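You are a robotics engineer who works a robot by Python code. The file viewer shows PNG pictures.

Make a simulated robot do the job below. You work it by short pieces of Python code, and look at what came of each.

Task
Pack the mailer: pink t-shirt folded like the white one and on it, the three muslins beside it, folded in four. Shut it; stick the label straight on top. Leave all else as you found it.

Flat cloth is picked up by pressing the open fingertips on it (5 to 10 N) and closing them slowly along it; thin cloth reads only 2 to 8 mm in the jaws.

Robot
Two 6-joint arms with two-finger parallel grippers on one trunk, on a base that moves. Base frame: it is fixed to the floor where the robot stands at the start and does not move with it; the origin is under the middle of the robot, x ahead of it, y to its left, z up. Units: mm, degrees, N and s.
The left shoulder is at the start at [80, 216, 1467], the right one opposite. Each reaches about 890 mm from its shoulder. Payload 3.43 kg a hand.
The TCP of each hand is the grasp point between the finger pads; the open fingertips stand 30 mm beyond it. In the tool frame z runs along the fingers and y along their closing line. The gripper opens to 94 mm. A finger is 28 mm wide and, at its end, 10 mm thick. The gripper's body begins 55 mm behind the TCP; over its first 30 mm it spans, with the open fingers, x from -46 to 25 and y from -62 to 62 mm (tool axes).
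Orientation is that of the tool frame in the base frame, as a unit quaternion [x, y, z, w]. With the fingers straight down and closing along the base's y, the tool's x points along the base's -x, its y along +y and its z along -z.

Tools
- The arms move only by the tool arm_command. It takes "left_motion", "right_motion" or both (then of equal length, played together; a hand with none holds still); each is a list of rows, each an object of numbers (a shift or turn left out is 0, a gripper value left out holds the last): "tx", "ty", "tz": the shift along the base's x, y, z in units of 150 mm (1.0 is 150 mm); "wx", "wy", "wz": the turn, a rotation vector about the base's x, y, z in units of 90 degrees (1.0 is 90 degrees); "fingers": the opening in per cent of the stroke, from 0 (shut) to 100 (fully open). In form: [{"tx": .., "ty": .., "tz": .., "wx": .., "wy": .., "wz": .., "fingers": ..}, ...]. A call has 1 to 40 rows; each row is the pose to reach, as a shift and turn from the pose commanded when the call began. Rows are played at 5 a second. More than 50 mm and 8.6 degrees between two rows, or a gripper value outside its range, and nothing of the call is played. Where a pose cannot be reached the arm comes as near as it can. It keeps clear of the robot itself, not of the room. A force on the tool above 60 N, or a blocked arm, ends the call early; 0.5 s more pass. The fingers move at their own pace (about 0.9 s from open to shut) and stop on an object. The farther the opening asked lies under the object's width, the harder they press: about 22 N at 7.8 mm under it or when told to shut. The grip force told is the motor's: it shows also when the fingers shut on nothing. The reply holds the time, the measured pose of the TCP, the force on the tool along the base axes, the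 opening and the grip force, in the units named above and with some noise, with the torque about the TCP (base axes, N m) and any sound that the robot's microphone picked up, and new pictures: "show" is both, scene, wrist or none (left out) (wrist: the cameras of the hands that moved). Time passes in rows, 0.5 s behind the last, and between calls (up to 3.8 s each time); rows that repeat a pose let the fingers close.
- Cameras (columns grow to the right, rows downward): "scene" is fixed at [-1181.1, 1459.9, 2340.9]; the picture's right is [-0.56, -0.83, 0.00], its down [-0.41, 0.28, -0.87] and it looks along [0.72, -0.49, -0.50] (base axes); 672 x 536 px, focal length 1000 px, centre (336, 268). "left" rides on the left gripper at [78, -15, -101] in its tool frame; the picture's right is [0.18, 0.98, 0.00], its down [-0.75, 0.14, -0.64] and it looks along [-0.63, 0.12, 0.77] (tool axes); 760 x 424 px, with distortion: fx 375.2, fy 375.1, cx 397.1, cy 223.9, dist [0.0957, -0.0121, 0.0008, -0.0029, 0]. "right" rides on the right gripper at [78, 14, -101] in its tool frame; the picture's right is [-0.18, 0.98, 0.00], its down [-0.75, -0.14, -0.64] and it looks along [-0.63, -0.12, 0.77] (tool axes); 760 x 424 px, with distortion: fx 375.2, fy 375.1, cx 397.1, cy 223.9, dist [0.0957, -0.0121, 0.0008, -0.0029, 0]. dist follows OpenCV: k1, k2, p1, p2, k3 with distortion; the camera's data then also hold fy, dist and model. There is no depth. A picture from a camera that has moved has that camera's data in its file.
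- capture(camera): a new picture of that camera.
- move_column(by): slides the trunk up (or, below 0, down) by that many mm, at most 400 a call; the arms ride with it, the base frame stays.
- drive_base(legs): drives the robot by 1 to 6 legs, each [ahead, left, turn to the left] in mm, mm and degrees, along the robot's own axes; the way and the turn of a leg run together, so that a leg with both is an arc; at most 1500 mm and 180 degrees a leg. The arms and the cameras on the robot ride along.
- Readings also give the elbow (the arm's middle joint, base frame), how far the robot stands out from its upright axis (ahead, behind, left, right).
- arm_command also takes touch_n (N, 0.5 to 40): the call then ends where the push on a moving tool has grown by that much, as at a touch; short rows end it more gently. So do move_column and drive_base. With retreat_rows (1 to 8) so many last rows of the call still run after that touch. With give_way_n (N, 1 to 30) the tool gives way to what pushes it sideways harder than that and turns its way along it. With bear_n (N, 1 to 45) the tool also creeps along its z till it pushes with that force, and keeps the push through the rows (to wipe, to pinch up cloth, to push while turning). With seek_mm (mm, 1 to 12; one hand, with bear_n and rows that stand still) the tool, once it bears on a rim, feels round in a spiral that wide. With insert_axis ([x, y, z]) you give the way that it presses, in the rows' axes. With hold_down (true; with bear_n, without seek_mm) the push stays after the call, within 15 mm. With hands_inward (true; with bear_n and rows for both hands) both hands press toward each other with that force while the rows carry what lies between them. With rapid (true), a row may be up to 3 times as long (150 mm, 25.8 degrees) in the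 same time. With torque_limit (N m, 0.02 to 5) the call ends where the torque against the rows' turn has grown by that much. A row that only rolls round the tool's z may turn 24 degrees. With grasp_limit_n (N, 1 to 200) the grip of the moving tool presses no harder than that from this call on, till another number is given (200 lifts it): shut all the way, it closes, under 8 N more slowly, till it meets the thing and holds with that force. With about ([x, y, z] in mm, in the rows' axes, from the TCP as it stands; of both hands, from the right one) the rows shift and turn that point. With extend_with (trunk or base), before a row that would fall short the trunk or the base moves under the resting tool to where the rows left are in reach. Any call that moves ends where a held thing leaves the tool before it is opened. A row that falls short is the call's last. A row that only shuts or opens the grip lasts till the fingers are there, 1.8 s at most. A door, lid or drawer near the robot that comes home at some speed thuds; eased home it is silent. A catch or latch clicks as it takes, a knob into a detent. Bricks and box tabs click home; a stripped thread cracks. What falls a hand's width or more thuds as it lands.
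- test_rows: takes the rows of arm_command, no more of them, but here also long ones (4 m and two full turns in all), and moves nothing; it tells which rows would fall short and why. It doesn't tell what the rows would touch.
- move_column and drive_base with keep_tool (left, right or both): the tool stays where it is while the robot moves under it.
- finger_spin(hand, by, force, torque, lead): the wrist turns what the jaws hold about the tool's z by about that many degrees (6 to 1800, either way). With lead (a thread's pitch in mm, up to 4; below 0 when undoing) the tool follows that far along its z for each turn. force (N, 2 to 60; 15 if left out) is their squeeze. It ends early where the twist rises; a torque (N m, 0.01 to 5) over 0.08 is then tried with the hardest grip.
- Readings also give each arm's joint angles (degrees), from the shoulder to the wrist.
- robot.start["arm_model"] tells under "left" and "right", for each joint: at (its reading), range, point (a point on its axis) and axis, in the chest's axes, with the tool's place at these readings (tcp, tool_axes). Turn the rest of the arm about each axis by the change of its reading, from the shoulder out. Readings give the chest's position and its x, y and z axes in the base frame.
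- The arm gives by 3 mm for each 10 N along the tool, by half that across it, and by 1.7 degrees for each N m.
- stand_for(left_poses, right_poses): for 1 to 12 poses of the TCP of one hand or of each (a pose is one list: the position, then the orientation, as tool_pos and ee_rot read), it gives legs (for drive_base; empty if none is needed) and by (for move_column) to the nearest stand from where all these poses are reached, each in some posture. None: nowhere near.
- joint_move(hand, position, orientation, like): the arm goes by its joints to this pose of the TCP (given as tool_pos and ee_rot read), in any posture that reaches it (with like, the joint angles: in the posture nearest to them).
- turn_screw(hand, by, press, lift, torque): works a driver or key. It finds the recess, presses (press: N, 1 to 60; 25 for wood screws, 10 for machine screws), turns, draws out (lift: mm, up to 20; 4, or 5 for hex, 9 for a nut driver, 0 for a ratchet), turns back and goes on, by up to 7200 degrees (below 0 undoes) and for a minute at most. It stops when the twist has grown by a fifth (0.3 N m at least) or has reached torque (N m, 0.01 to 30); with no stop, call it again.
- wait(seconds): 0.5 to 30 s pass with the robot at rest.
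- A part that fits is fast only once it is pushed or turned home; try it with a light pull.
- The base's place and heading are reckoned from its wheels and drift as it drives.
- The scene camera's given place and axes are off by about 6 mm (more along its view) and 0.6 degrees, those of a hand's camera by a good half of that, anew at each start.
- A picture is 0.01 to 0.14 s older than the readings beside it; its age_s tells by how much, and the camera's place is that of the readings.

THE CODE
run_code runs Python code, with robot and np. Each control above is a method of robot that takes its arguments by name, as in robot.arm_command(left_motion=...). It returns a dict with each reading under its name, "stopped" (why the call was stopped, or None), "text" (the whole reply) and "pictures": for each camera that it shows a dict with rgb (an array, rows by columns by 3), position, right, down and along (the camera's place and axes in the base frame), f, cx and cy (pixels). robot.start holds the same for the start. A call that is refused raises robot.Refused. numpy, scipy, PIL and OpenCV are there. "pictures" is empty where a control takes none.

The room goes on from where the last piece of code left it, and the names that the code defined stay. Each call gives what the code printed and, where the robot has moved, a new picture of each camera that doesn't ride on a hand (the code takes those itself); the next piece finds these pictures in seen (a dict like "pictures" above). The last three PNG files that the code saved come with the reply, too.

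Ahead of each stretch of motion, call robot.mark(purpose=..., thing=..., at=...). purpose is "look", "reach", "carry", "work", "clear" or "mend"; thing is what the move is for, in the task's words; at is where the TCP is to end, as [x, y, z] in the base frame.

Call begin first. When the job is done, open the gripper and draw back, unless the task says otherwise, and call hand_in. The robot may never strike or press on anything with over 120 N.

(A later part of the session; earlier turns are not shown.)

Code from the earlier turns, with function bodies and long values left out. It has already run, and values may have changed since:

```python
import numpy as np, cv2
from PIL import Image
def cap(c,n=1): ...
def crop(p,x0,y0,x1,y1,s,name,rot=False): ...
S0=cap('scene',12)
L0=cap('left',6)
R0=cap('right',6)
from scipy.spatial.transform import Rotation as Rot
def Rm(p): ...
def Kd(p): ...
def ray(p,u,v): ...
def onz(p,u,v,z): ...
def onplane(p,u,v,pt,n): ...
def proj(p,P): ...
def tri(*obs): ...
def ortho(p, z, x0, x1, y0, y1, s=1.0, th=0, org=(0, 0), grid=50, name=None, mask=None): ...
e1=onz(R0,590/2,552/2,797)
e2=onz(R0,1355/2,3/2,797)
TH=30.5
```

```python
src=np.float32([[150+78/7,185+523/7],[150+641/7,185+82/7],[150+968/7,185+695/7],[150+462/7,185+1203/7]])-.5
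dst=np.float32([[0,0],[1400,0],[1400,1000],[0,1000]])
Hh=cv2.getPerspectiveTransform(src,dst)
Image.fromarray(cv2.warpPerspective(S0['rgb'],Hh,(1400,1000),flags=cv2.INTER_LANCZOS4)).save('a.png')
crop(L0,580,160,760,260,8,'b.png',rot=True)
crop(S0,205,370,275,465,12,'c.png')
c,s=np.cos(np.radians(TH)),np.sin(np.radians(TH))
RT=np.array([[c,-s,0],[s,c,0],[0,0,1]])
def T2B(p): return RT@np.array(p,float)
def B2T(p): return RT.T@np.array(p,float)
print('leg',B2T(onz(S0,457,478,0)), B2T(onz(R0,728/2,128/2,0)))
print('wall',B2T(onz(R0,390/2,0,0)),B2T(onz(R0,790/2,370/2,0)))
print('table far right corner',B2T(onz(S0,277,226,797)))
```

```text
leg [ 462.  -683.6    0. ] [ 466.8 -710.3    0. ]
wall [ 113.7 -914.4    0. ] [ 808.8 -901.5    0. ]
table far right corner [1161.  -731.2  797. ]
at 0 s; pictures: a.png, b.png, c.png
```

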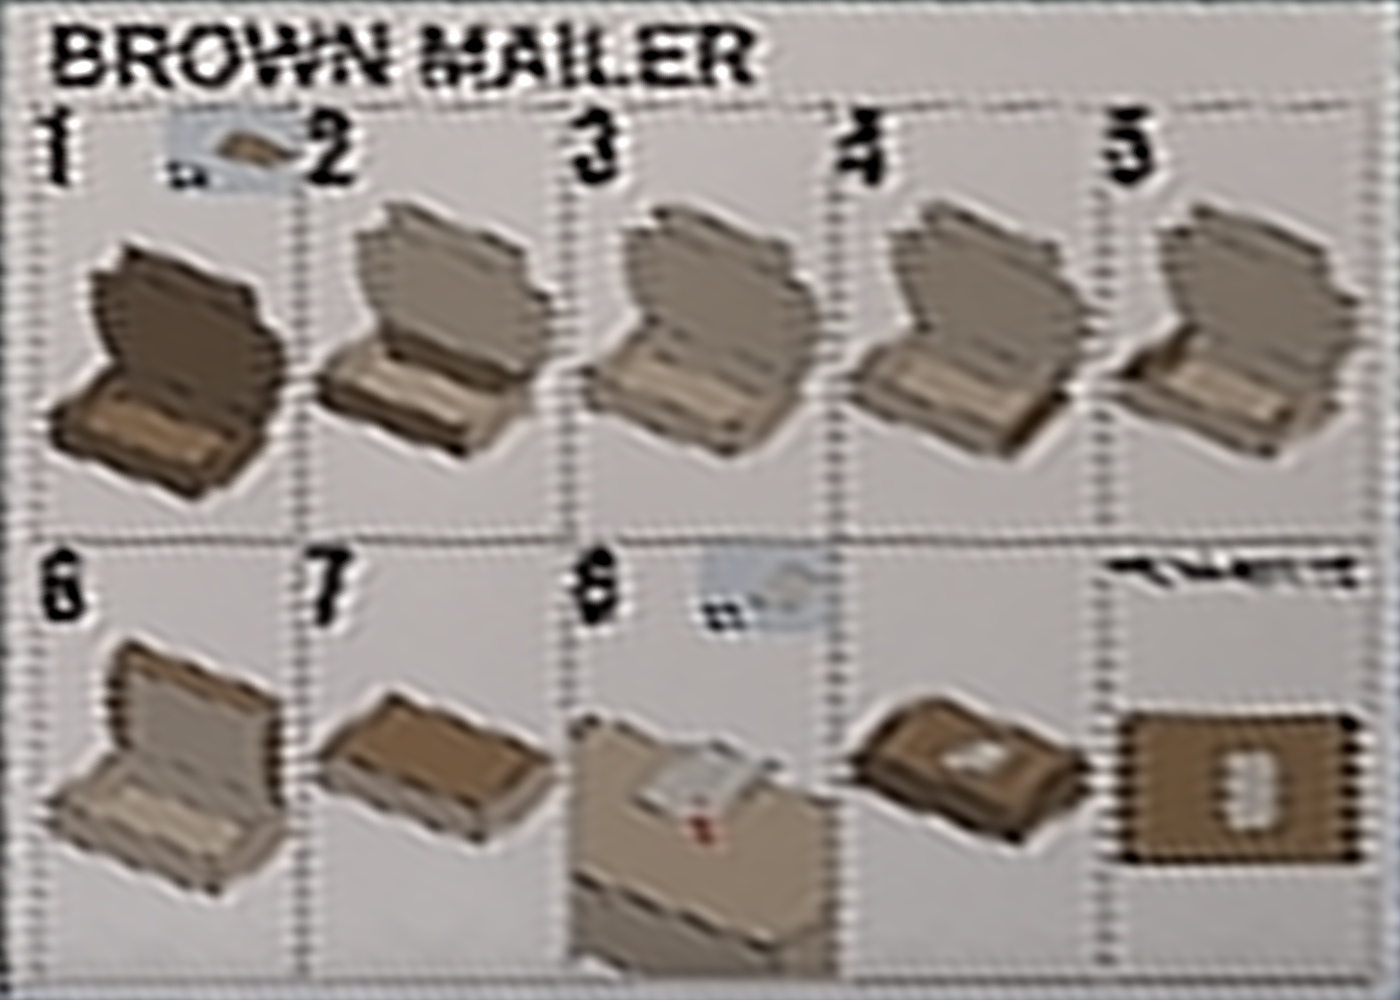

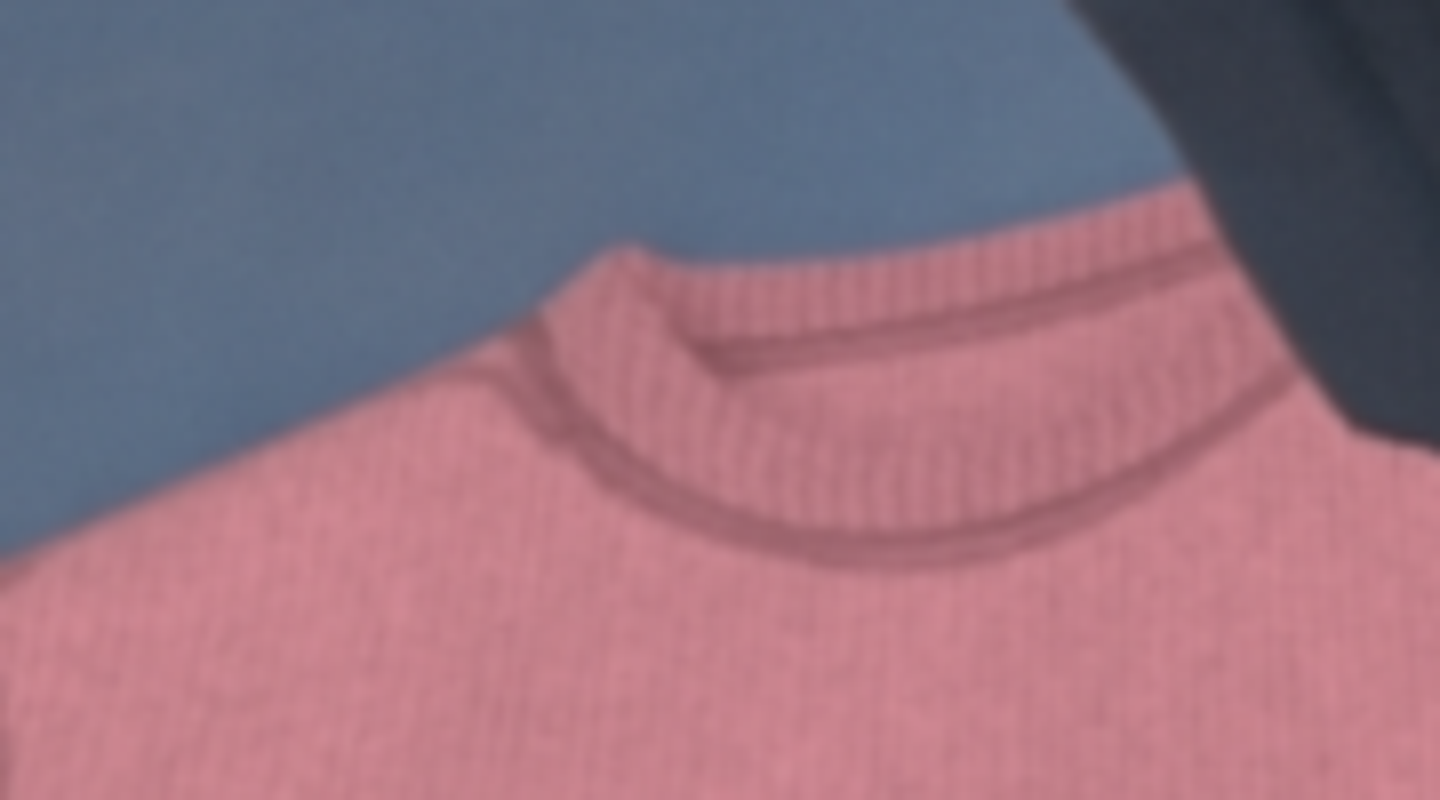

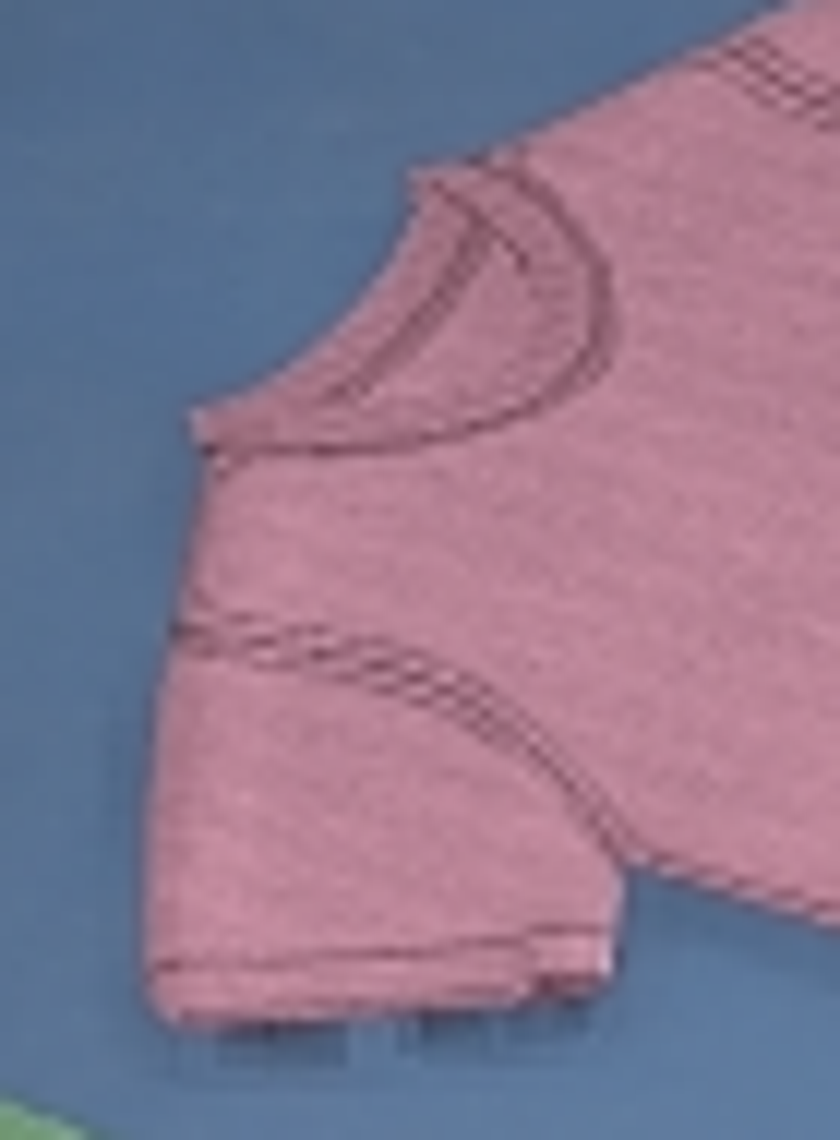

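```python
ST=dict(robot.start)
def upd(r,show=True):
    global ST
    ST.update({k:v for k,v in r.items() if k not in('pictures','text')})
    if show:
        print('t',r.get('t'),'stopped',r.get('stopped'),'base',r.get('robot x, y, heading'),'chest',r.get('chest position'))
        for h in('left','right'):
            if h+'_tool_pos' in r:
                print(' ',h,'T',B2T(r[h+'_tool_pos']),'F',B2T(r[h+'_force']),'w',r[h+'_grip_width'],'gf',r[h+'_grip_force'],'q',r[h+'_joint angles'])
    return r
robot.mark(purpose='look',thing='white t-shirt',at=[float(x) for x in T2B([538,-245,949])])
r=upd(robot.drive_base(legs=[[0,0,30.6]]))
print(r['text'])
R1=cap('right',6); L1=cap('left',6); S1=cap('scene',6)
crop(R1,0,0,760,424,2,'a.png',rot=True); crop(L1,0,0,760,424,2,'b.png',rot=True)
crop(S1,290,160,470,410,5,'c.png')
```

```text
t 1.7 stopped None base [0.6, 1.3, 30.0] chest [-0.5, 1.3, 1466.4]
  left T [ 498.4  239.3 1016.9] F [-0.2 -0.3  0.4] w 94.1 gf 0.0 q [3.8, 12.4, 0.0, 102.8, 0.1, -115.2, -3.7]
  right T [ 536.3 -248.6  949. ] F [-0.2  0.1 -1.1] w 94.1 gf 0.1 q [3.6, 16.9, 0.0, 84.0, -0.1, -101.0, -3.7]
t: 1.7
left_tool_pos: [308.0, 459.2, 1016.9]
left_ee_rot: [-0.26, 0.966, -0.001, 0.0]
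left_force: [0.0, -0.3, 0.4]
left_moment: [0.0, -0.04, 0.04]
left_grip_width: 94.1
left_grip_force: 0.0
left_joint angles: [3.8, 12.4, 0.0, 102.8, 0.1, -115.2, -3.7]
left_elbow: [56.0, 290.0, 1121.0]
right_tool_pos: [588.3, 58.0, 949.0]
right_ee_rot: [-0.259, 0.966, -0.001, -0.001]
right_force: [-0.2, 0.0, -1.1]
right_moment: [-0.01, -0.14, -0.06]
right_grip_width: 94.1
right_grip_force: 0.1
right_joint angles: [3.6, 16.9, 0.0, 84.0, -0.1, -101.0, -3.7]
right_elbow: [303.0, -84.0, 1130.0]
trunk travel left (down, up): [-798.0, 42.0]
robot x, y, heading: [0.6, 1.3, 30.0]
stands out: [580.0, 390.0, 370.0, 370.0]
chest position: [-0.5, 1.3, 1466.4]
chest axes: [[0.8659, 0.5002, -0.0002], [-0.5002, 0.8659, -0.001], [-0.0004, 0.0009, 1.0]]
at 2 s; pictures: scene, a.png, b.png, c.png
```

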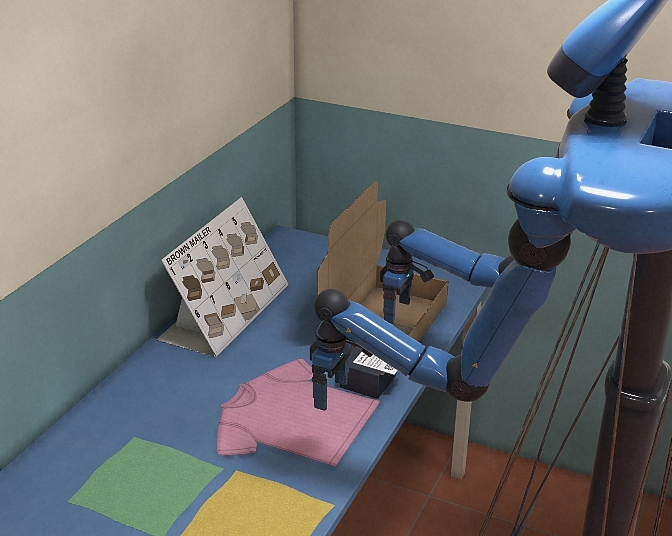

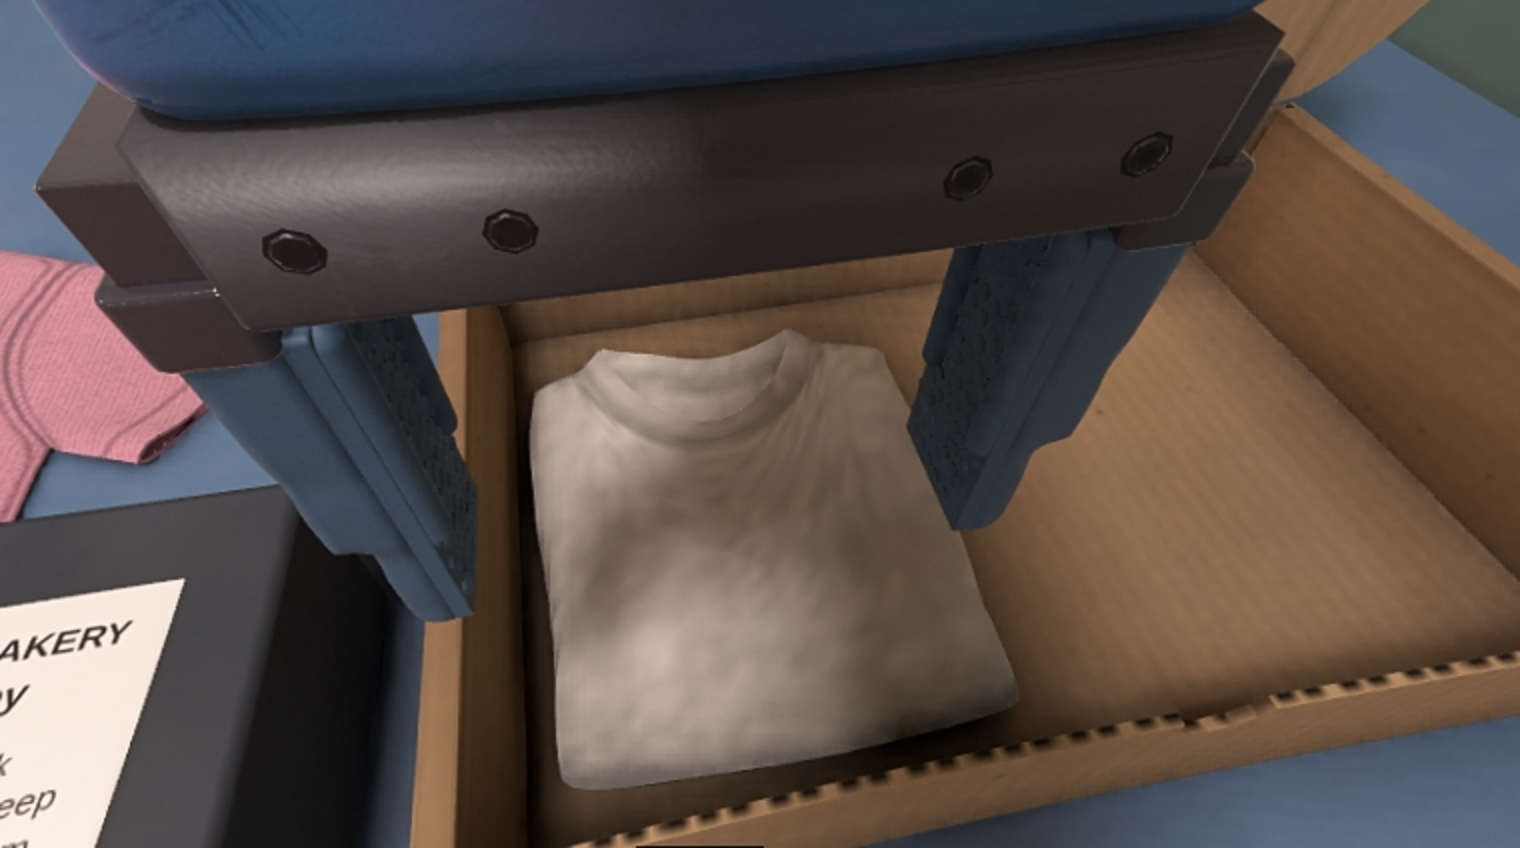

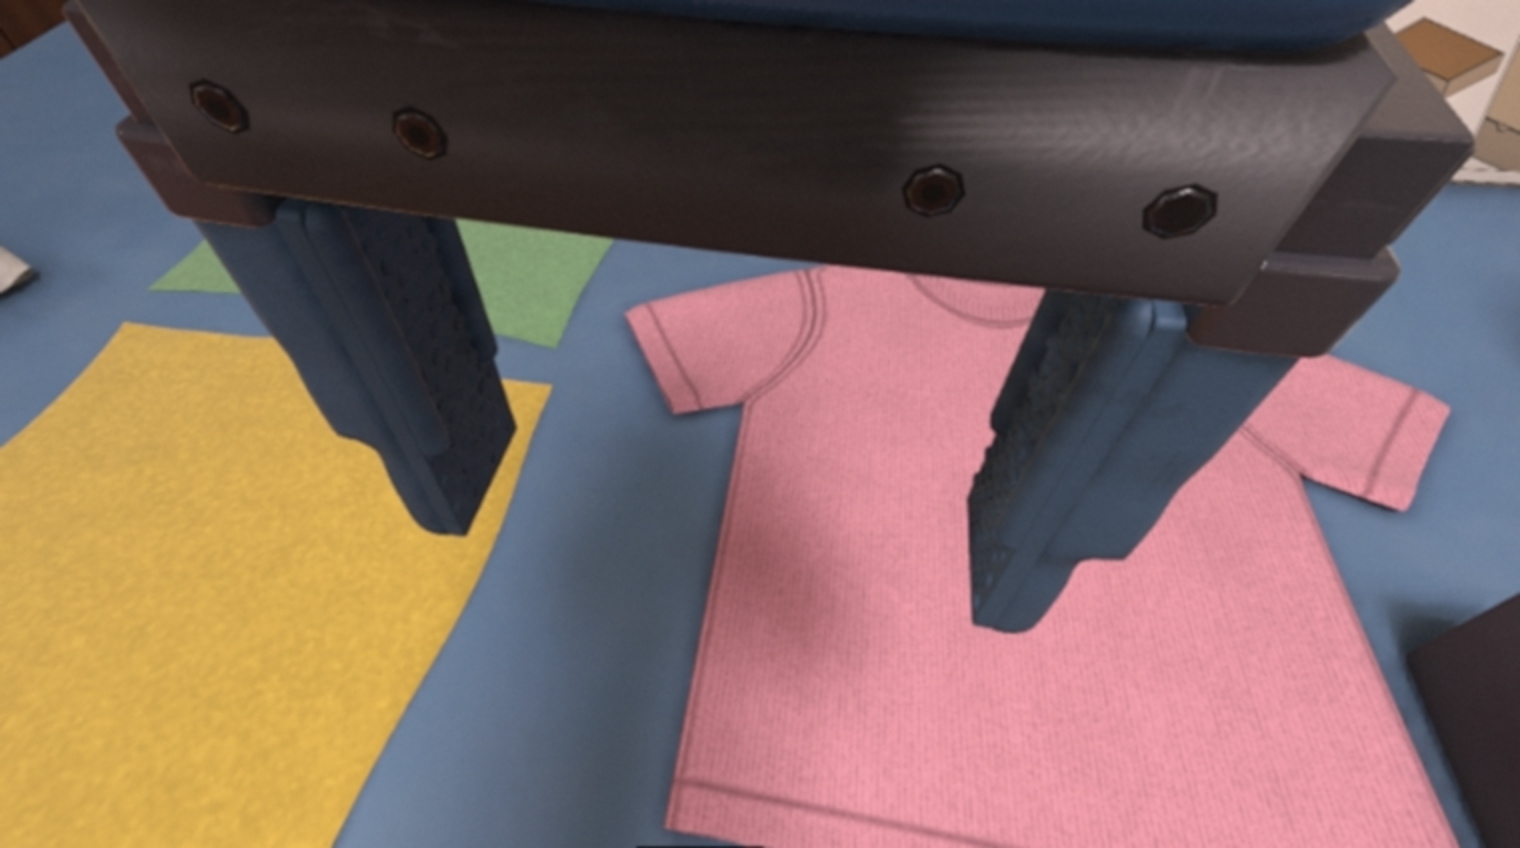

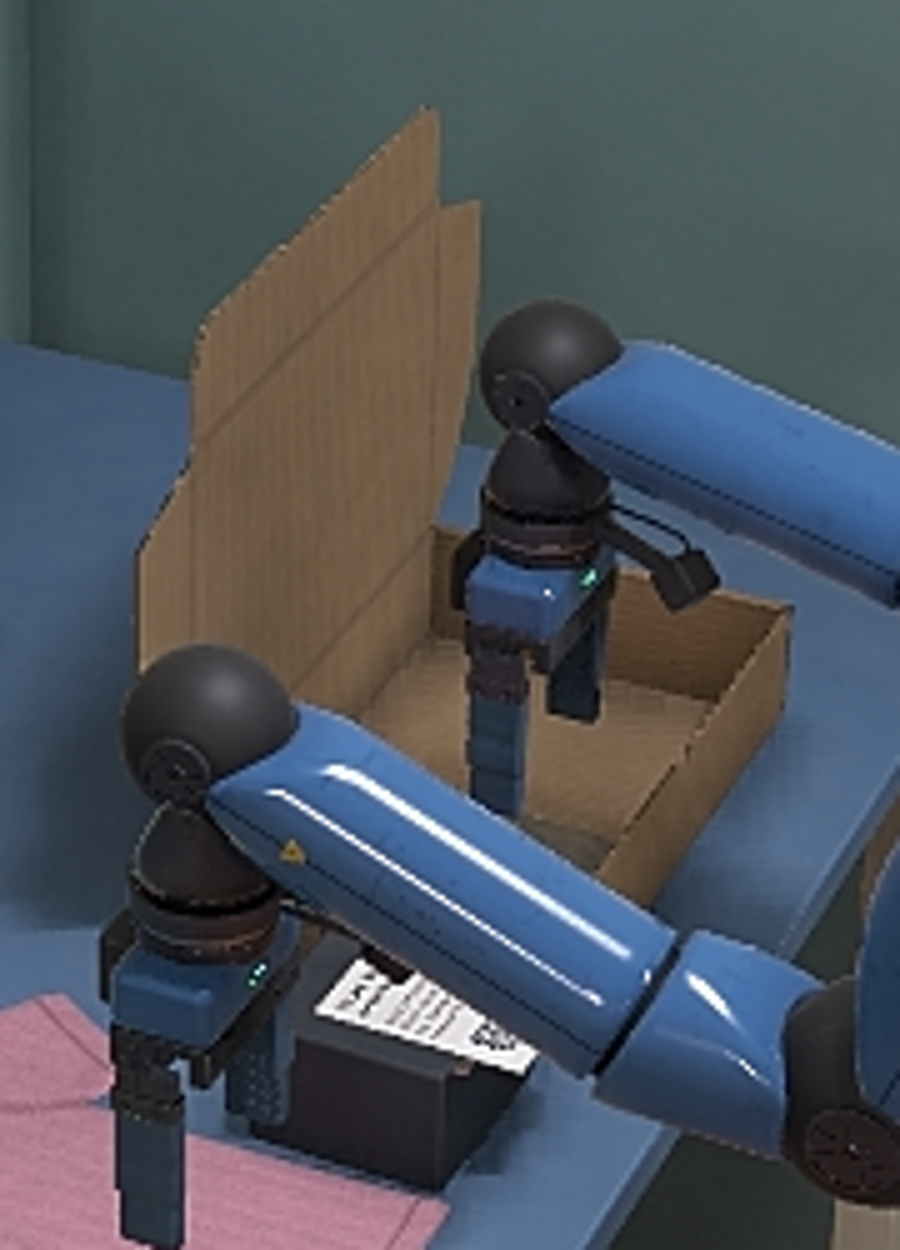

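```python
ortho(R1,812,450,760,-560,-130,3,th=TH,grid=25,name='a.png')
ortho(L1,798,450,1000,-100,900,1.5,th=TH,grid=50,name='b.png')
def rp(u,v): return (759.5-u/2, 423.5-v/2)   # from 2x rotated picture
def triT(*o):
    X,e=tri(*o); return B2T(X),e
print('white near right',triT((R1,*rp(1018,700)),(L0,85/2-.5,243/2-.5)))
print('white collar L',triT((R1,*rp(600,350)),(S0,340+198/14-.5,300+298/14-.5)))
print('white collar R',triT((R1,*rp(787,330)),(S0,340+365/14-.5,300+230/14-.5)))
print('box BR top',triT((R1,*rp(1290,104)),(S1,290+433/5-.5,160+528/5-.5)))
print('box FR top',triT((R0,945/2-.5,487/2-.5),(S1,290+793/5-.5,160+606/5-.5)))
for nm,uv in dict(FRtop=(793,606),BRtop=(433,528)).items(): print(nm,B2T(onz(S1,290+uv[0]/5-.5,160+uv[1]/5-.5,868)))
print('FRbot',B2T(onz(S1,290+786/5-.5,160+703/5-.5,797)))
print('third muslin',B2T(onz(L1,*rp(38,272),798)))
crop(L1,660,240,760,330,8,'c.png',rot=True)
```

```text
white near right (array([ 518. , -333.9,  815.8]), [1.7, 1.7])
white collar L (array([ 651. , -225.7,  857.2]), [2.3, 2.3])
white collar R (array([ 650.8, -294.6,  841.8]), [6.6, 6.6])
box BR top (array([ 708.5, -512.4,  875.9]), [4.3, 4.3])
box FR top (array([ 475.7, -520.1,  854.2]), [18.5, 18.5])
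FRtop [ 488.  -522.2  868. ]
BRtop [ 711.4 -516.8  868. ]
FRbot [ 490.9 -530.1  797. ]
third muslin [707.7 697.6 798. ]
at 2 s; pictures: a.png, b.png, c.png
```

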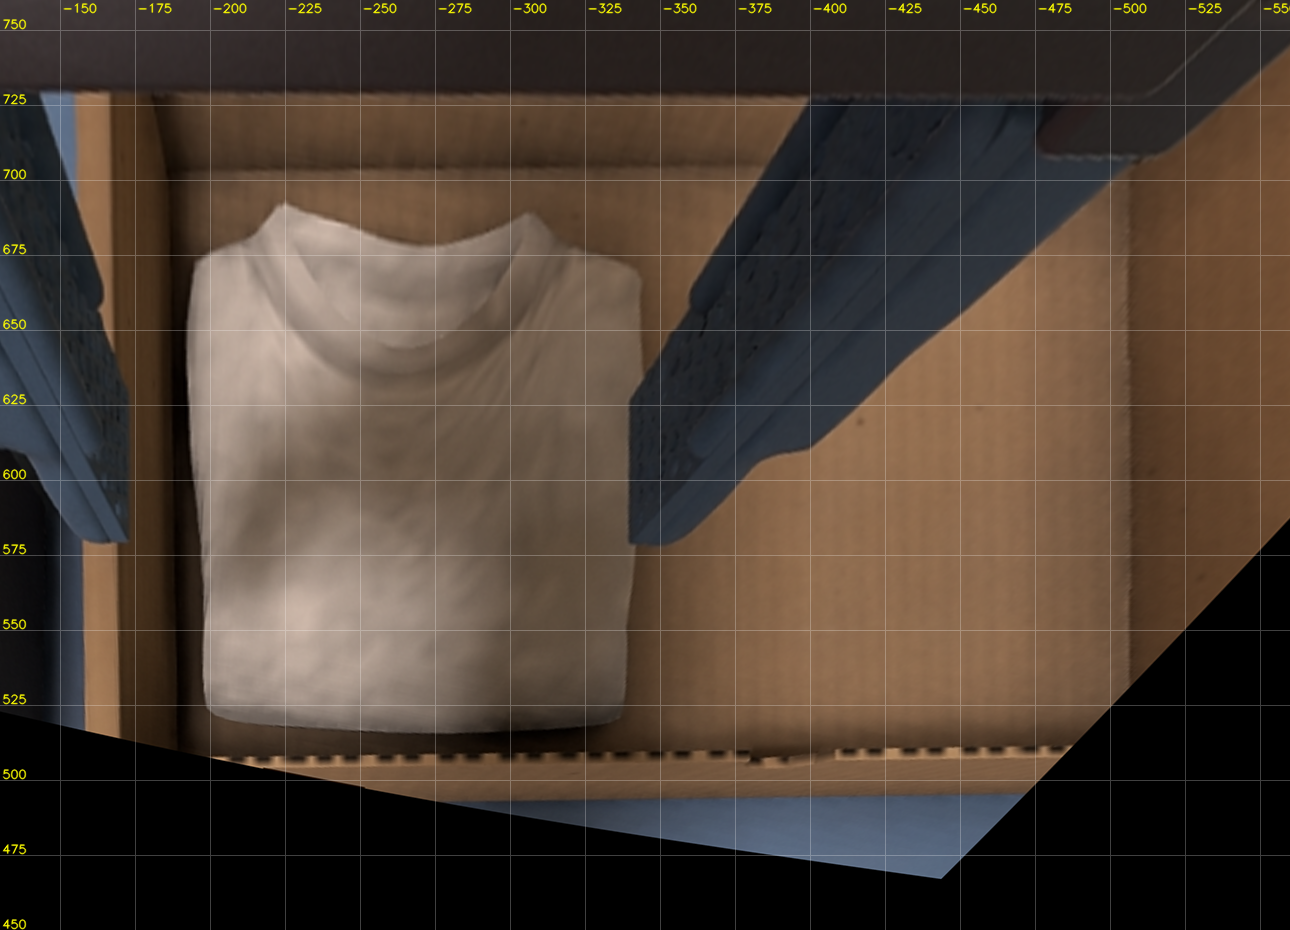

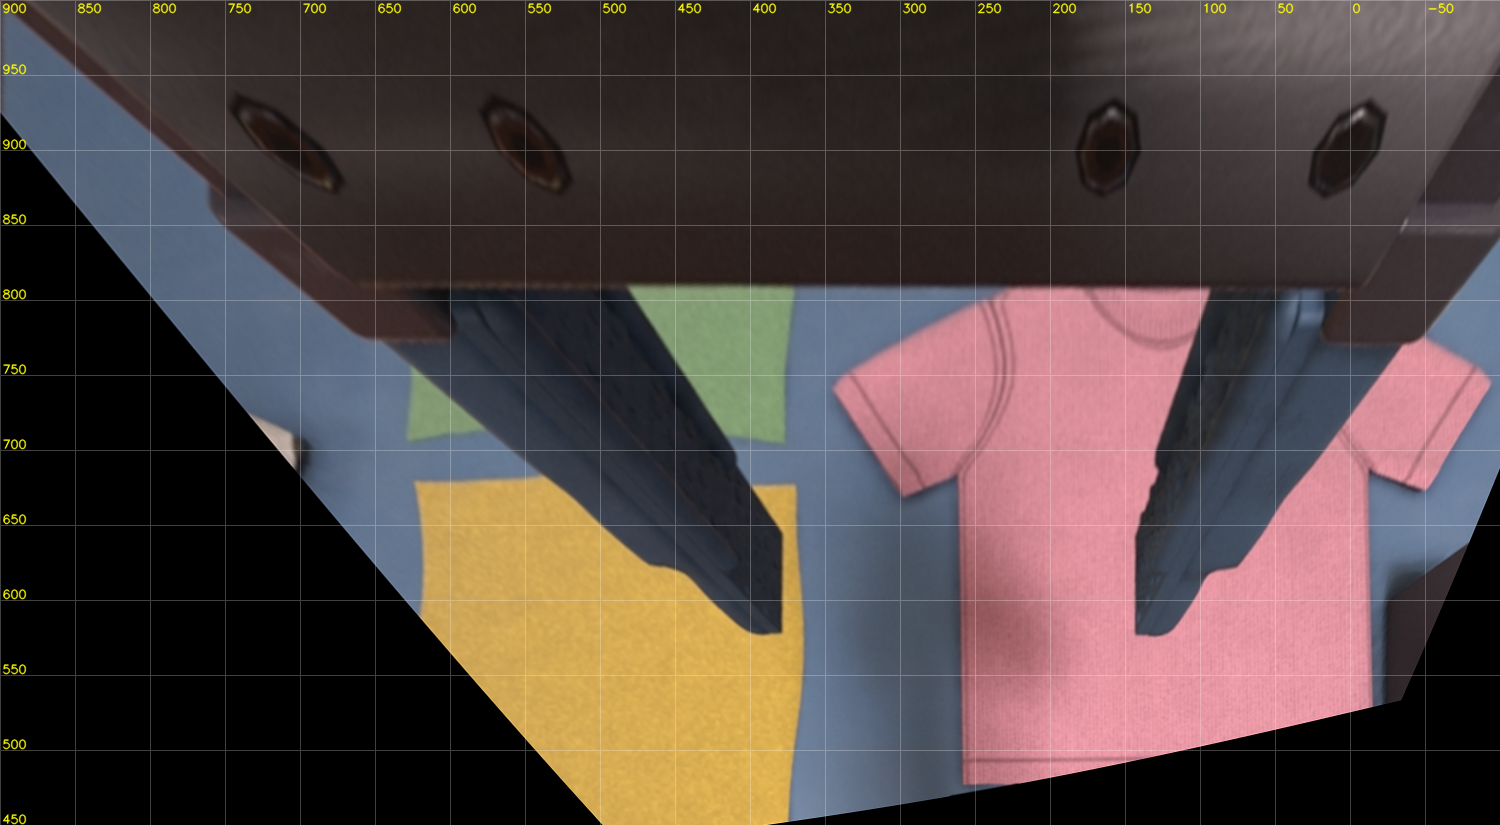

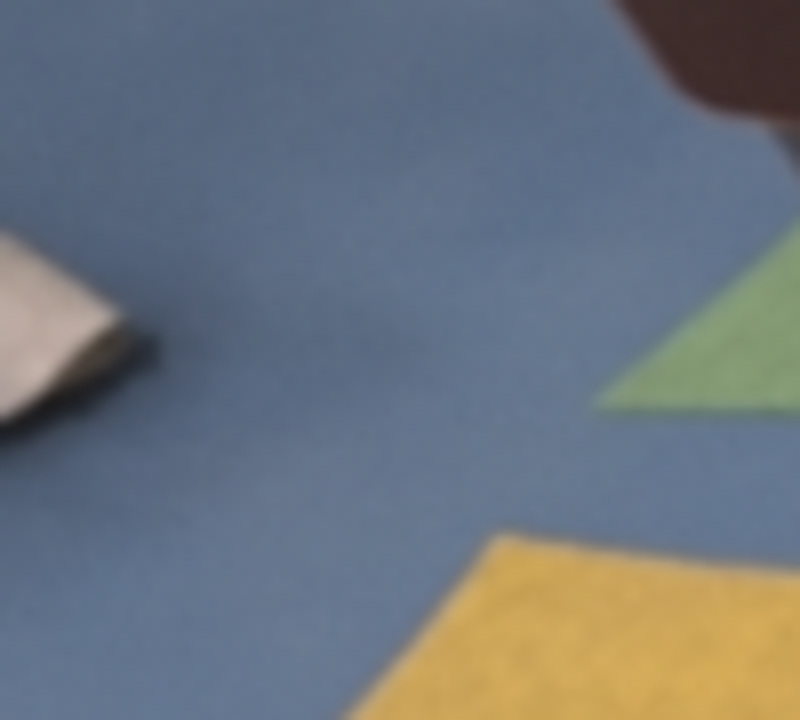

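```python
from scipy.optimize import least_squares
from scipy.interpolate import PchipInterpolator, CubicSpline
from scipy.spatial.transform import RotationSpline, Slerp
AM=robot.start['arm_model']; JI=[0,1,3,4,5,6]
def rodr(ax,t):
    x,y,z=ax; K=np.array([[0,-z,y],[z,0,-x],[-y,x,0]]); return np.eye(3)+np.sin(t)*K+(1-np.cos(t))*K@K
MOD={h:dict(at=np.array(AM[h]['at'])[JI],pt=np.array(AM[h]['point'])[JI],ax=np.array([np.array(AM[h]['axis'][i])/np.linalg.norm(AM[h]['axis'][i]) for i in JI]),rng=np.array(AM[h]['range'])[JI],tcp=np.array(AM[h]['tcp']),R=np.array(AM[h]['tool_axes']).T) for h in AM}
def fk(h,q):
    m=MOD[h]; R=np.eye(3); t=np.zeros(3); P=[]
    for i in range(6):
        P.append(R@m['pt'][i]+t)
        Ri=rodr(m['ax'][i],np.radians(q[i]-m['at'][i])); t=t+R@(m['pt'][i]-Ri@m['pt'][i]); R=R@Ri
    return R@m['tcp']+t,R@m['R'],P
def Rz(d): return rodr([0,0,1],np.radians(d))
def Rx(d): return rodr([1,0,0],np.radians(d))
def Ry(d): return rodr([0,1,0],np.radians(d))
R0_=np.diag([-1.,1,-1])
def ori(yaw=0,tilt=0,tdir=0):
    # yaw about vertical; then fingers lean 'tilt' deg to point toward bearing tdir (table frame)
    ax=Rz(tdir)@np.array([0,-1.,0]); return rodr(ax,np.radians(tilt))@Rz(yaw)@R0_
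def ik(h,p,R,stance,q0=None):
    # stance=(a,b,heading in table frame,chest z); analytic
    Rs=Rz(stance[2]); o=np.array([stance[0],stance[1],stance[3]])
    pc=Rs.T@(np.array(p,float)-o); Rc=Rs.T@R
    m=MOD[h]; sg=1 if h=='left' else -1
    W=pc-205*Rc[:,2]; S=np.array([79.7,sg*215.6,0.2]); d=W-S
    yaw=np.degrees(np.arctan2(d[1],d[0])); r=np.hypot(d[0],d[1]); D=np.hypot(r,d[2])
    l1,l2=364.3,319.7
    if D>l1+l2-3: return None,-(D-l1-l2+3)
    el=np.degrees(np.arctan2(r,-d[2])); a1=np.degrees(np.arccos((l1*l1+D*D-l2*l2)/(2*l1*D))); a2=np.degrees(np.arccos((l2*l2+D*D-l1*l1)/(2*l2*D)))
    q1=sg*yaw; q2=el-a1-5.83; q3=(el+a2+6.62)-q2
    Rf=Rz(yaw)@Ry(-(q2+q3)); # forearm frame: -z along forearm
    Rl=Rf.T@Rc
    z=Rl[:,2]; q5=-np.degrees(np.arccos(np.clip(-z[2],-1,1)))
    best=None
    for s5 in(1,-1):
        for g in([np.degrees(np.arctan2(s5*z[1],-s5*z[0]))*k for k in(1,-1)]):
            q=np.array([q1,q2,q3,g,s5*q5,0.]); _,Rq,_=fk(h,q)
            if Rq[:,2]@Rc[:,2]<0.999: continue
            M=Rq.T@Rc; a=np.degrees(np.arctan2(M[1,0],M[0,0])); q[5]=-a if h=='left' else a
            mg=np.min(np.minimum(q-m['rng'][:,0],m['rng'][:,1]-q))
            if s5==1 and (best is None or mg>best[1]): best=(q,mg)
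    return best if best else (None,-99)
def spheres(h,q,stance):
    p,R,P=fk(h,q); Rs=Rz(stance[2]); o=np.array([stance[0],stance[1],stance[3]])
    L=[]
    for t in np.linspace(0,1,6): L.append([*(P[1]+(P[2]-P[1])*t),58])
    for t in np.linspace(0,1,10): L.append([*(P[2]+(P[4]-P[2])*t),48-8*t])
    sg=-1 if h=='left' else 1
    for x,y,z,r in[(0,0,-165,38),(0,0,-135,40),(-10,35,-85,38),(-10,-35,-85,38),(-10,0,-85,38),(80,sg*15,-110,28),(50,sg*10,-130,20),(0,0,-35,28),(0,0,0,22),(0,0,20,18)]: L.append([*(p+R@np.array([x,y,z])),r])
    L=np.array(L); L[:,:3]=L[:,:3]@Rs.T+o; return L
def clear2(A,B): return float((np.linalg.norm(A[:,None,:3]-B[None,:,:3],axis=2)-A[:,None,3]-B[None,:,3]).min())
def stance_now():
    c=B2T(ST['chest position']); return (c[0],c[1],ST['robot x, y, heading'][2]-TH,c[2])
def curT(h): return B2T(ST[h+'_tool_pos']), RT.T@Rot.from_quat(ST[h+'_ee_rot']).as_matrix()
for h in('left','right'):
    p,R=curT(h); print(ik(h,p,R,stance_now()),ST[h+'_joint angles'])
    for (yaw,tl,td) in[(40,30,60),(-90,50,90)]:
        q,m=ik(h,p,ori(yaw,tl,td),stance_now()); pp,RR,_=fk(h,q); st=stance_now()
        print(q,m,Rz(st[2])@pp+[st[0],st[1],st[3]]-p,np.abs(Rz(st[2])@RR-ori(yaw,tl,td)).max())
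im=S1['rgb'].copy()
for x,col in[(0,(255,0,0)),(100,(0,255,0)),(200,(255,255,0)),(-100,(0,255,255)),(-200,(255,0,255))]:
    uv=proj(S1,[T2B([x,0,z]) for z in(300,797,1400)])
    cv2.polylines(im,[uv.astype(np.int32)],False,col,1); cv2.circle(im,tuple(uv[1].astype(int)),3,col,1)
Image.fromarray(im).resize((1344,1072)).save('a.png')
```

```text
(array([   3.7,   12.4,  102.7,   -0.1, -115.1,   -3.6]), np.float64(-0.1202376794413027)) [3.8, 12.4, 0.0, 102.8, 0.1, -115.2, -3.7]
[ -9.7   4.2 108.1 -28.5 -99.9  42.1] 15.077968178196784 [ 0.1  0.  -0. ] 0.0002726725874290792
[ -17.3   13.2   88.1  -51.3 -110.9  -87.4] 4.118377500980557 [ 0.2  0.1 -0. ] 0.00019705417422809625
(array([   3.7,   17. ,   83.8,   -0.1, -100.9,   -3.7]), np.float64(14.076258065767078)) [3.6, 16.9, 0.0, 84.0, -0.1, -101.0, -3.7]
[ 16.2  11.   87.2  29.1 -90.5 -54.5] 24.453139437925458 [ 0.1 -0.1 -0. ] 0.00018260314814855239
[  22.1   24.7   58.9   46.5 -102.8   70.2] 12.22905697235936 [ 0.1 -0.1 -0. ] 0.00013167763445182692
at 2 s; pictures: a.png
```

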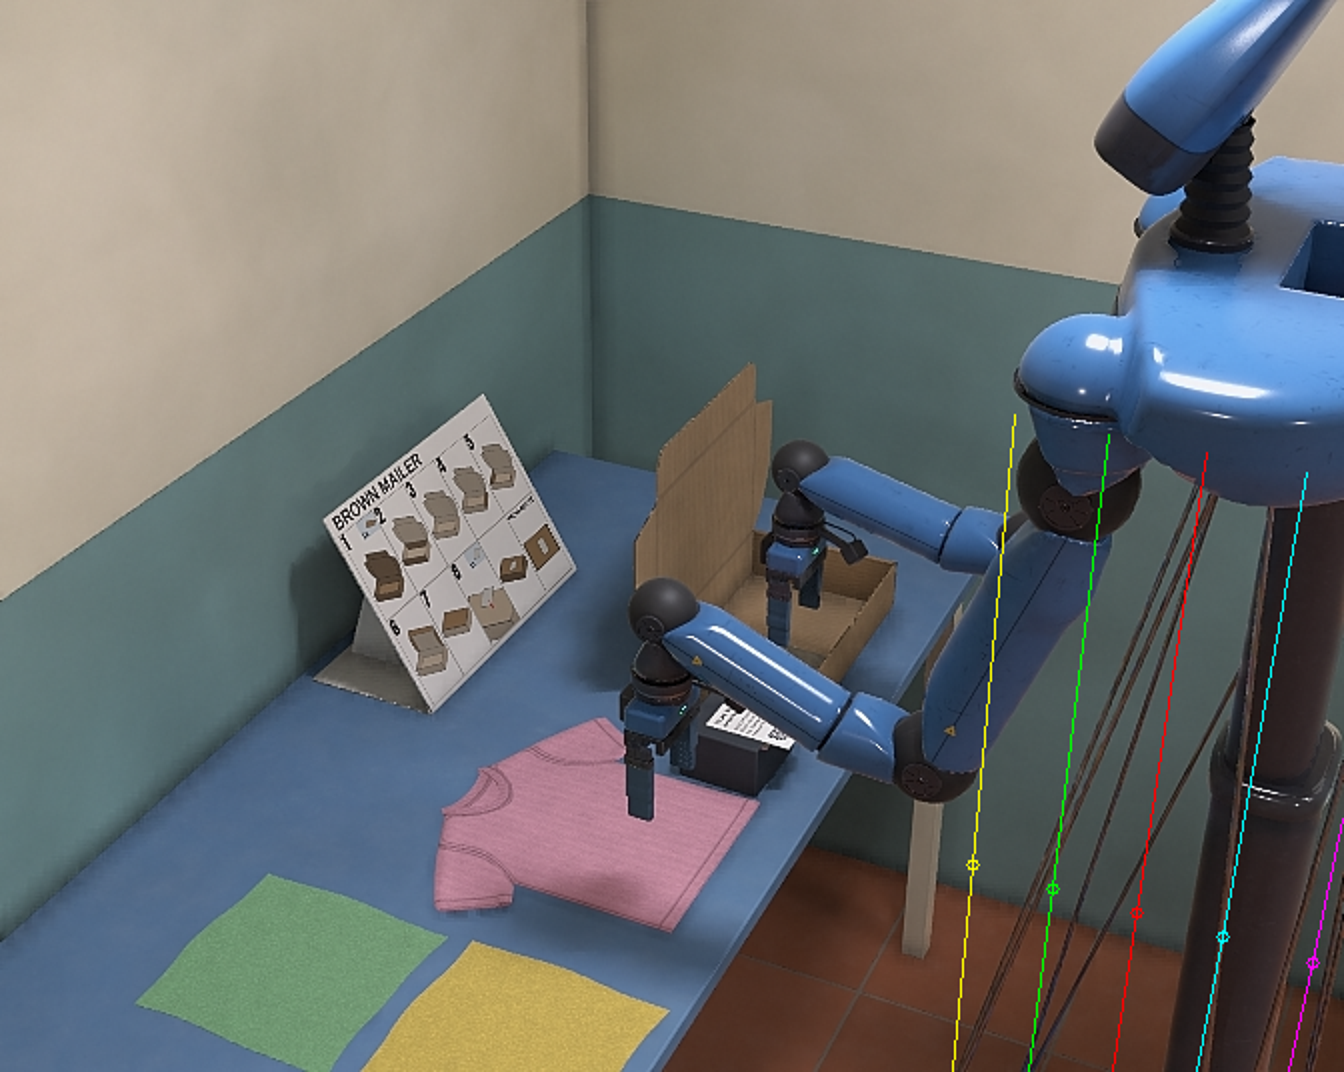

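```python
def tipik(h,tip,R,st):
    return ik(h,np.array(tip,float)-30*R[:,2],R,st)
def reachmg(h,tip,R,st):
    q,m=tipik(h,tip,R,st)
    if q is None: return None,m/5-5
    return q,min(m,q[2]-14)
def pairscore(st,Lt,Lo,Rt,Ro):
    best=(-999,)
    Ls=[(o,)+reachmg('left',Lt,ori(*o),st) for o in Lo]; Rs=[(o,)+reachmg('right',Rt,ori(*o),st) for o in Ro]
    Ls=sorted(Ls,key=lambda x:-min(x[2],10))[:2]; Rs=sorted(Rs,key=lambda x:-min(x[2],10))[:2]
    for lo,lq,lm in Ls:
        for ro,rq,rm in Rs:
            c=clear2(spheres('left',lq,st),spheres('right',rq,st)) if lq is not None and rq is not None else 99
            sc=min(lm,rm,c/3)
            if sc>best[0]: best=(sc,lo,ro,round(lm),round(rm),round(c))
    return best
def keyposes(hd,ry):
    F=lambda y,ts:[(y,t,hd) for t in ts]
    return [((743,313,797),F(29,[0]),(505,248,797),F(ry,[0])),
     ((765,345,1210),F(29,[30,45,60]),(530,345,1170),F(ry,[45,60,75])),
     ((750,190,1050),F(29,[15,30,45]),(510,190,1000),F(ry,[15,30,45])),
     ((743,20,910),F(29,[0,15,30]),(505,30,850),F(ry,[0,15,30])),
     ((743,175,805),F(29,[0,10]),(505,110,805),F(ry,[0,10])),
     ((743,80,812),[(29,40,70),(29,25,70)],(505,145,812),[(ry,40,90)])]
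import itertools,time
t0=time.time(); res=[]
for a,b,hd,z,ry in itertools.product([140,180,220],[200,260,320,380],[-15,-25,-35,-45],[1340,1400,1466],[-90,90]):
    st=(a,b,hd,z); sc=[]
    for k in keyposes(hd,ry):
        sc.append(pairscore(st,*k))
        if sc[-1][0]<0: break
    res.append((min(s[0] for s in sc),st,ry,sc))
res.sort(key=lambda x:-x[0])
for x in res[:8]: print(round(x[0],1),x[1],x[2],[s[3:] for s in x[3]])
print(res[0][3],time.time()-t0)
```

```text
-0.1 (180, 380, -25, 1466) 90 [(38, 32, 77), (8, 12, 0)]
-0.1 (140, 320, -15, 1340) 90 [(18, 9, 67), (9, 5, 0)]
-0.2 (140, 320, -15, 1340) -90 [(18, 9, 44), (9, 5, -1)]
-0.2 (140, 380, -25, 1340) 90 [(16, 10, 77), (6, 5, -1)]
-0.3 (140, 200, -25, 1340) -90 [(12, 14, -1)]
-0.4 (180, 320, -15, 1340) 90 [(14, 8, 74), (2, 1, -1)]
-0.4 (140, 260, -35, 1340) -90 [(11, 14, -1)]
-0.8 (180, 320, -15, 1400) 90 [(25, 19, 75), (4, 18, -3)]
[(25.509404490747045, (29, 0, -25), (90, 0, -25), 38, 32, 77), (-0.055688709566316184, (29, 45, -25), (90, 60, -25), 8, 12, 0)] 1.5713062286376953
at 2 s; pictures: none, as the robot has not moved
```

```python
def keyposes(hd,ry):
    FL=lambda y,ts:[(y,t,hd-20) for t in ts]
    FR=lambda y,ts:[(y,t,hd+55) for t in ts]
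    return [((743,313,797),FL(29,[0]),(505,248,797),FR(ry,[0])),
     ((765,345,1210),FL(29,[30,45,60]),(530,345,1170),FR(ry,[45,60,75])),
     ((750,190,1050),FL(29,[15,30,45]),(510,190,1000),FR(ry,[15,30,45])),
     ((743,20,910),FL(29,[0,15,30]),(505,30,850),FR(ry,[0,15,30])),
     ((743,175,805),FL(29,[0,10]),(505,110,805),FR(ry,[0,10])),
     ((743,80,812),[(29,40,70),(29,25,70)],(505,145,812),[(ry,40,90)])]
t0=time.time(); res=[]
for a,b,hd,z,ry in itertools.product([140,180,220,250],[200,260,320,380],[-5,-15,-25,-35,-45],[1300,1350,1400,1466],[-90,90]):
    st=(a,b,hd,z); sc=[]
    for k in keyposes(hd,ry):
        sc.append(pairscore(st,*k))
        if sc[-1][0]<0: break
    res.append((min(s[0] for s in sc),st,ry,sc))
res.sort(key=lambda x:-x[0])
for x in res[:12]: print(round(x[0],1),x[1],x[2],[s[3:] for s in x[3]])
print(res[0][3],time.time()-t0)
```

```text
6.8 (180, 200, -15, 1400) 90 [(23, 21, 21), (7, 11, 24), (19, 11, 53), (25, 27, 109), (32, 28, 74), (15, 29, 86)]
6.2 (140, 260, -25, 1350) 90 [(15, 14, 36), (6, 10, 38), (19, 9, 100), (20, 29, 121), (24, 19, 79), (14, 16, 83)]
6.1 (180, 200, -15, 1400) -90 [(23, 21, 21), (7, 10, 18), (19, 11, 40), (25, 27, 111), (32, 28, 74), (15, 29, 78)]
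5.7 (140, 200, -15, 1350) -90 [(16, 14, 17), (9, 12, 43), (21, 8, 73), (20, 24, 93), (19, 19, 61), (16, 22, 58)]
5.7 (140, 200, -15, 1350) 90 [(16, 14, 17), (9, 12, 35), (21, 8, 82), (20, 24, 108), (19, 19, 92), (16, 22, 73)]
5.7 (140, 260, -25, 1350) -90 [(15, 14, 17), (6, 10, 24), (19, 9, 93), (20, 29, 110), (24, 19, 72), (14, 16, 67)]
5.3 (180, 200, -15, 1350) 90 [(14, 12, 21), (5, 7, 22), (15, 6, 53), (30, 19, 78), (23, 19, 74), (18, 22, 69)]
3.1 (180, 260, -25, 1350) -90 [(12, 12, 12), (3, 4, 12), (13, 6, 70), (31, 23, 94), (22, 19, 75), (18, 15, 43)]
3.1 (180, 260, -25, 1350) 90 [(12, 12, 42), (3, 5, 32), (13, 6, 70), (31, 23, 91), (22, 19, 79), (18, 15, 80)]
2.9 (140, 200, -25, 1400) -90 [(23, 25, 9), (10, 12, 9), (22, 19, 59), (24, 25, 76), (24, 29, 71), (23, 29, 64)]
2.8 (180, 260, -35, 1400) 90 [(20, 23, 27), (3, 15, 8), (15, 17, 87), (21, 25, 104), (29, 28, 84), (21, 23, 84)]
2.7 (140, 200, -15, 1300) 90 [(8, 5, 19), (3, 11, 33), (12, 3, 82), (25, 17, 78), (10, 10, 92), (16, 15, 59)]
[(7.032642568802376, (29, 0, -35), (90, 0, 40), 23, 21, 21), (np.float64(6.791516173155685), (29, 60, -35), (90, 75, 40), 7, 11, 24), (np.float64(11.271949341608746), (29, 45, -35), (90, 30, 40), 19, 11, 53), (np.float64(24.65469055790257), (29, 15, -35), (90, 30, 40), 25, 27, 109), (24.799909894258167, (29, 10, -35), (90, 10, 40), 32, 28, 74), (np.float64(14.689909387677474), (29, 25, 70), (90, 40, 90), 15, 29, 86)] 4.64672589302063
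at 2 s; pictures: none, as the robot has not moved
```

```python
def base_T():
    x,y,h=ST['robot x, y, heading']; p=B2T([x,y,0]); return p[0],p[1],h-TH
def leg_to(a,b,hd,frm=None):
    a0,b0,h0=frm or base_T(); D=(Rz(-h0)@np.array([a-a0,b-b0,0]))[:2]; th=np.radians(hd-h0)
    if abs(th)>1e-3:
        V=np.array([[np.sin(th),-(1-np.cos(th))],[1-np.cos(th),np.sin(th)]])/th; D=np.linalg.solve(V,D)
    return [float(D[0]),float(D[1]),float(hd-h0)]
CMD={}
def sync(hs=('left','right')):
    for h in hs: CMD[h]=curT(h)
def mark(purpose,thing,atT): robot.mark(purpose=purpose,thing=thing,at=[round(float(x),1) for x in T2B(atT)])
def drive(a,b,hd,**k):
    r=upd(robot.drive_base(legs=[leg_to(a,b,hd)],**k)); sync(); print('base T',np.array(base_T())); return r
def column(by,**k):
    r=upd(robot.move_column(by=float(by),**k)); sync(); return r
def tip(h,meas=False):
    p,R=curT(h) if meas else CMD[h]; return p+30*R[:,2]
def W(tp,o=None,f=None):
    # waypoint by fingertip position
    R=ori(*o) if isinstance(o,tuple) else o
    return (np.array(tp,float),R,f)
def plan(wl=None,wr=None,v=150,w=35,ease=True,n=None,durs=None):
    ws={h:x for h,x in(('left',wl),('right',wr)) if x}
    K={}
    for h,x in ws.items():
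        p,R=CMD[h]; P=[p+30*R[:,2]]; Rs=[R]; F=[FING[h]]
        for tp,Rr,f in x:
            P.append(tp); Rs.append(Rs[-1] if Rr is None else Rr); F.append(F[-1] if f is None else f)
        K[h]=(np.array(P),Rot.from_matrix(np.array(Rs)),np.array(F,float))
    m=len(next(iter(K.values()))[0])
    d=np.array([max(max(np.linalg.norm(K[h][0][i+1]-K[h][0][i])/v,np.degrees((K[h][1][i+1]*K[h][1][i].inv()).magnitude())/w) for h in K) for i in range(m-1)]).clip(.02)
    if durs is not None: d=np.array(durs,float)
    T=np.r_[0,np.cumsum(d)]
    e=0.35 if ease else 0
    N=n or max(1,int(np.ceil((T[-1]+e)*5)))
    tt=np.linspace(0,1,401); ef=min(.45,e/(T[-1]+e)) if ease else 1e-6
    vel=np.minimum(1,np.minimum(tt/ef+.15,(1-tt)/ef+.15)); ss=np.r_[0,np.cumsum((vel[1:]+vel[:-1]))]; ss/=ss[-1]
    s=np.interp(np.arange(1,N+1)/N,tt,ss)*T[-1]; s=s.clip(0,T[-1])
    out={}
    for h,(P,Rs,F) in K.items():
        pp=PchipInterpolator(T,P)(s); RR=Slerp(T,Rs)(s).as_matrix(); ff=np.interp(s,T,F)
        out[h]=[(pp[i]-30*RR[i][:,2],RR[i],ff[i]) for i in range(N)]
    return out
FING={'left':94.,'right':94.}
def torows(h,L):
    p0,R0=CMD[h]; rows=[]; chg=any(abs(f-FING[h])>.01 for _,_,f in L)
    for p,R,f in L:
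        d=RT@(p-p0)/150; w=RT@Rot.from_matrix(R@R0.T).as_rotvec()*180/np.pi/90
        row=dict(tx=d[0],ty=d[1],tz=d[2],wx=w[0],wy=w[1],wz=w[2])
        if chg: row['fingers']=min(100,max(0,f/94*100))
        rows.append({k:round(float(x),5) for k,x in row.items()})
    return rows
def check(pl,st=None,test=True):
    st=st or stance_now(); N=len(next(iter(pl.values()))); mg={h:[] for h in pl}; cl=[]; st_={}
    for i in range(N):
        sp={}
        for h in('left','right'):
            p,R=pl[h][i][:2] if h in pl else CMD[h]
            q,m=ik(h,p,R,st)
            if h in pl: mg[h].append(round(m if q is None else min(m,q[2]-10)))
            if q is not None: sp[h]=spheres(h,q,st)
        cl.append(round(clear2(sp['left'],sp['right'])) if len(sp)==2 else -999)
    for h in pl:
        L=[CMD[h]]+[x[:2] for x in pl[h]]
        print(h,'N',N,'min margin',min(mg[h]),'at',int(np.argmin(mg[h])),'max step',round(max(np.linalg.norm(L[i+1][0]-L[i][0]) for i in range(N)),1),round(max(np.degrees(Rot.from_matrix(L[i+1][1]@L[i][1].T).magnitude()) for i in range(N)),1))
    print('min arm clearance',min(cl),'at',int(np.argmin(cl)))
    if test and N<=40:
        print(robot.test_rows(**{h+'_motion':torows(h,pl[h]) for h in pl})['text'])
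def go(pl,show=True,**k):
    N=len(next(iter(pl.values()))); r=None
    for i0 in range(0,N,40):
        sub={h:pl[h][i0:i0+40] for h in pl}
        r=upd(robot.arm_command(**{h+'_motion':torows(h,sub[h]) for h in sub},**k),show)
        for h in sub: CMD[h]=sub[h][-1][:2]; FING[h]=sub[h][-1][2]
        extra=[l for l in r['text'].split('\n') if not l.startswith(('t:','left_','right_','trunk','robot x','stands','chest'))]
        if extra: print('  >>',extra)
        if r['stopped'] or 'bear_n' in k or 'give_way_n' in k or 'touch_n' in k or 'extend_with' in k: sync(list(sub))
        if r['stopped']: break
    return r
mark('reach','pink t-shirt',[743,313,1017])
r=drive(170,230,-18)
L2=cap('left',4); R2=cap('right',4)
crop(L2,0,0,760,424,2,'a.png',rot=True); crop(R2,0,0,760,424,2,'b.png',rot=True)
```

```text
t 4.3 stopped None base [30.6, 285.7, 12.1] chest [29.3, 286.7, 1466.3]
  left T [ 717.7  306.1 1016.5] F [-0.5 -1.6  0.9] w 94.1 gf 0.0 q [3.7, 12.4, 0.0, 102.8, 0.0, -115.2, -3.7]
  right T [ 604.1 -169.9  948.7] F [-0.9 -0.5 -0.2] w 94.1 gf 0.1 q [3.7, 16.8, 0.0, 84.1, 0.0, -100.9, -3.7]
base T [171.4 230.6 -18.4]
at 4 s; pictures: scene, a.png, b.png
```

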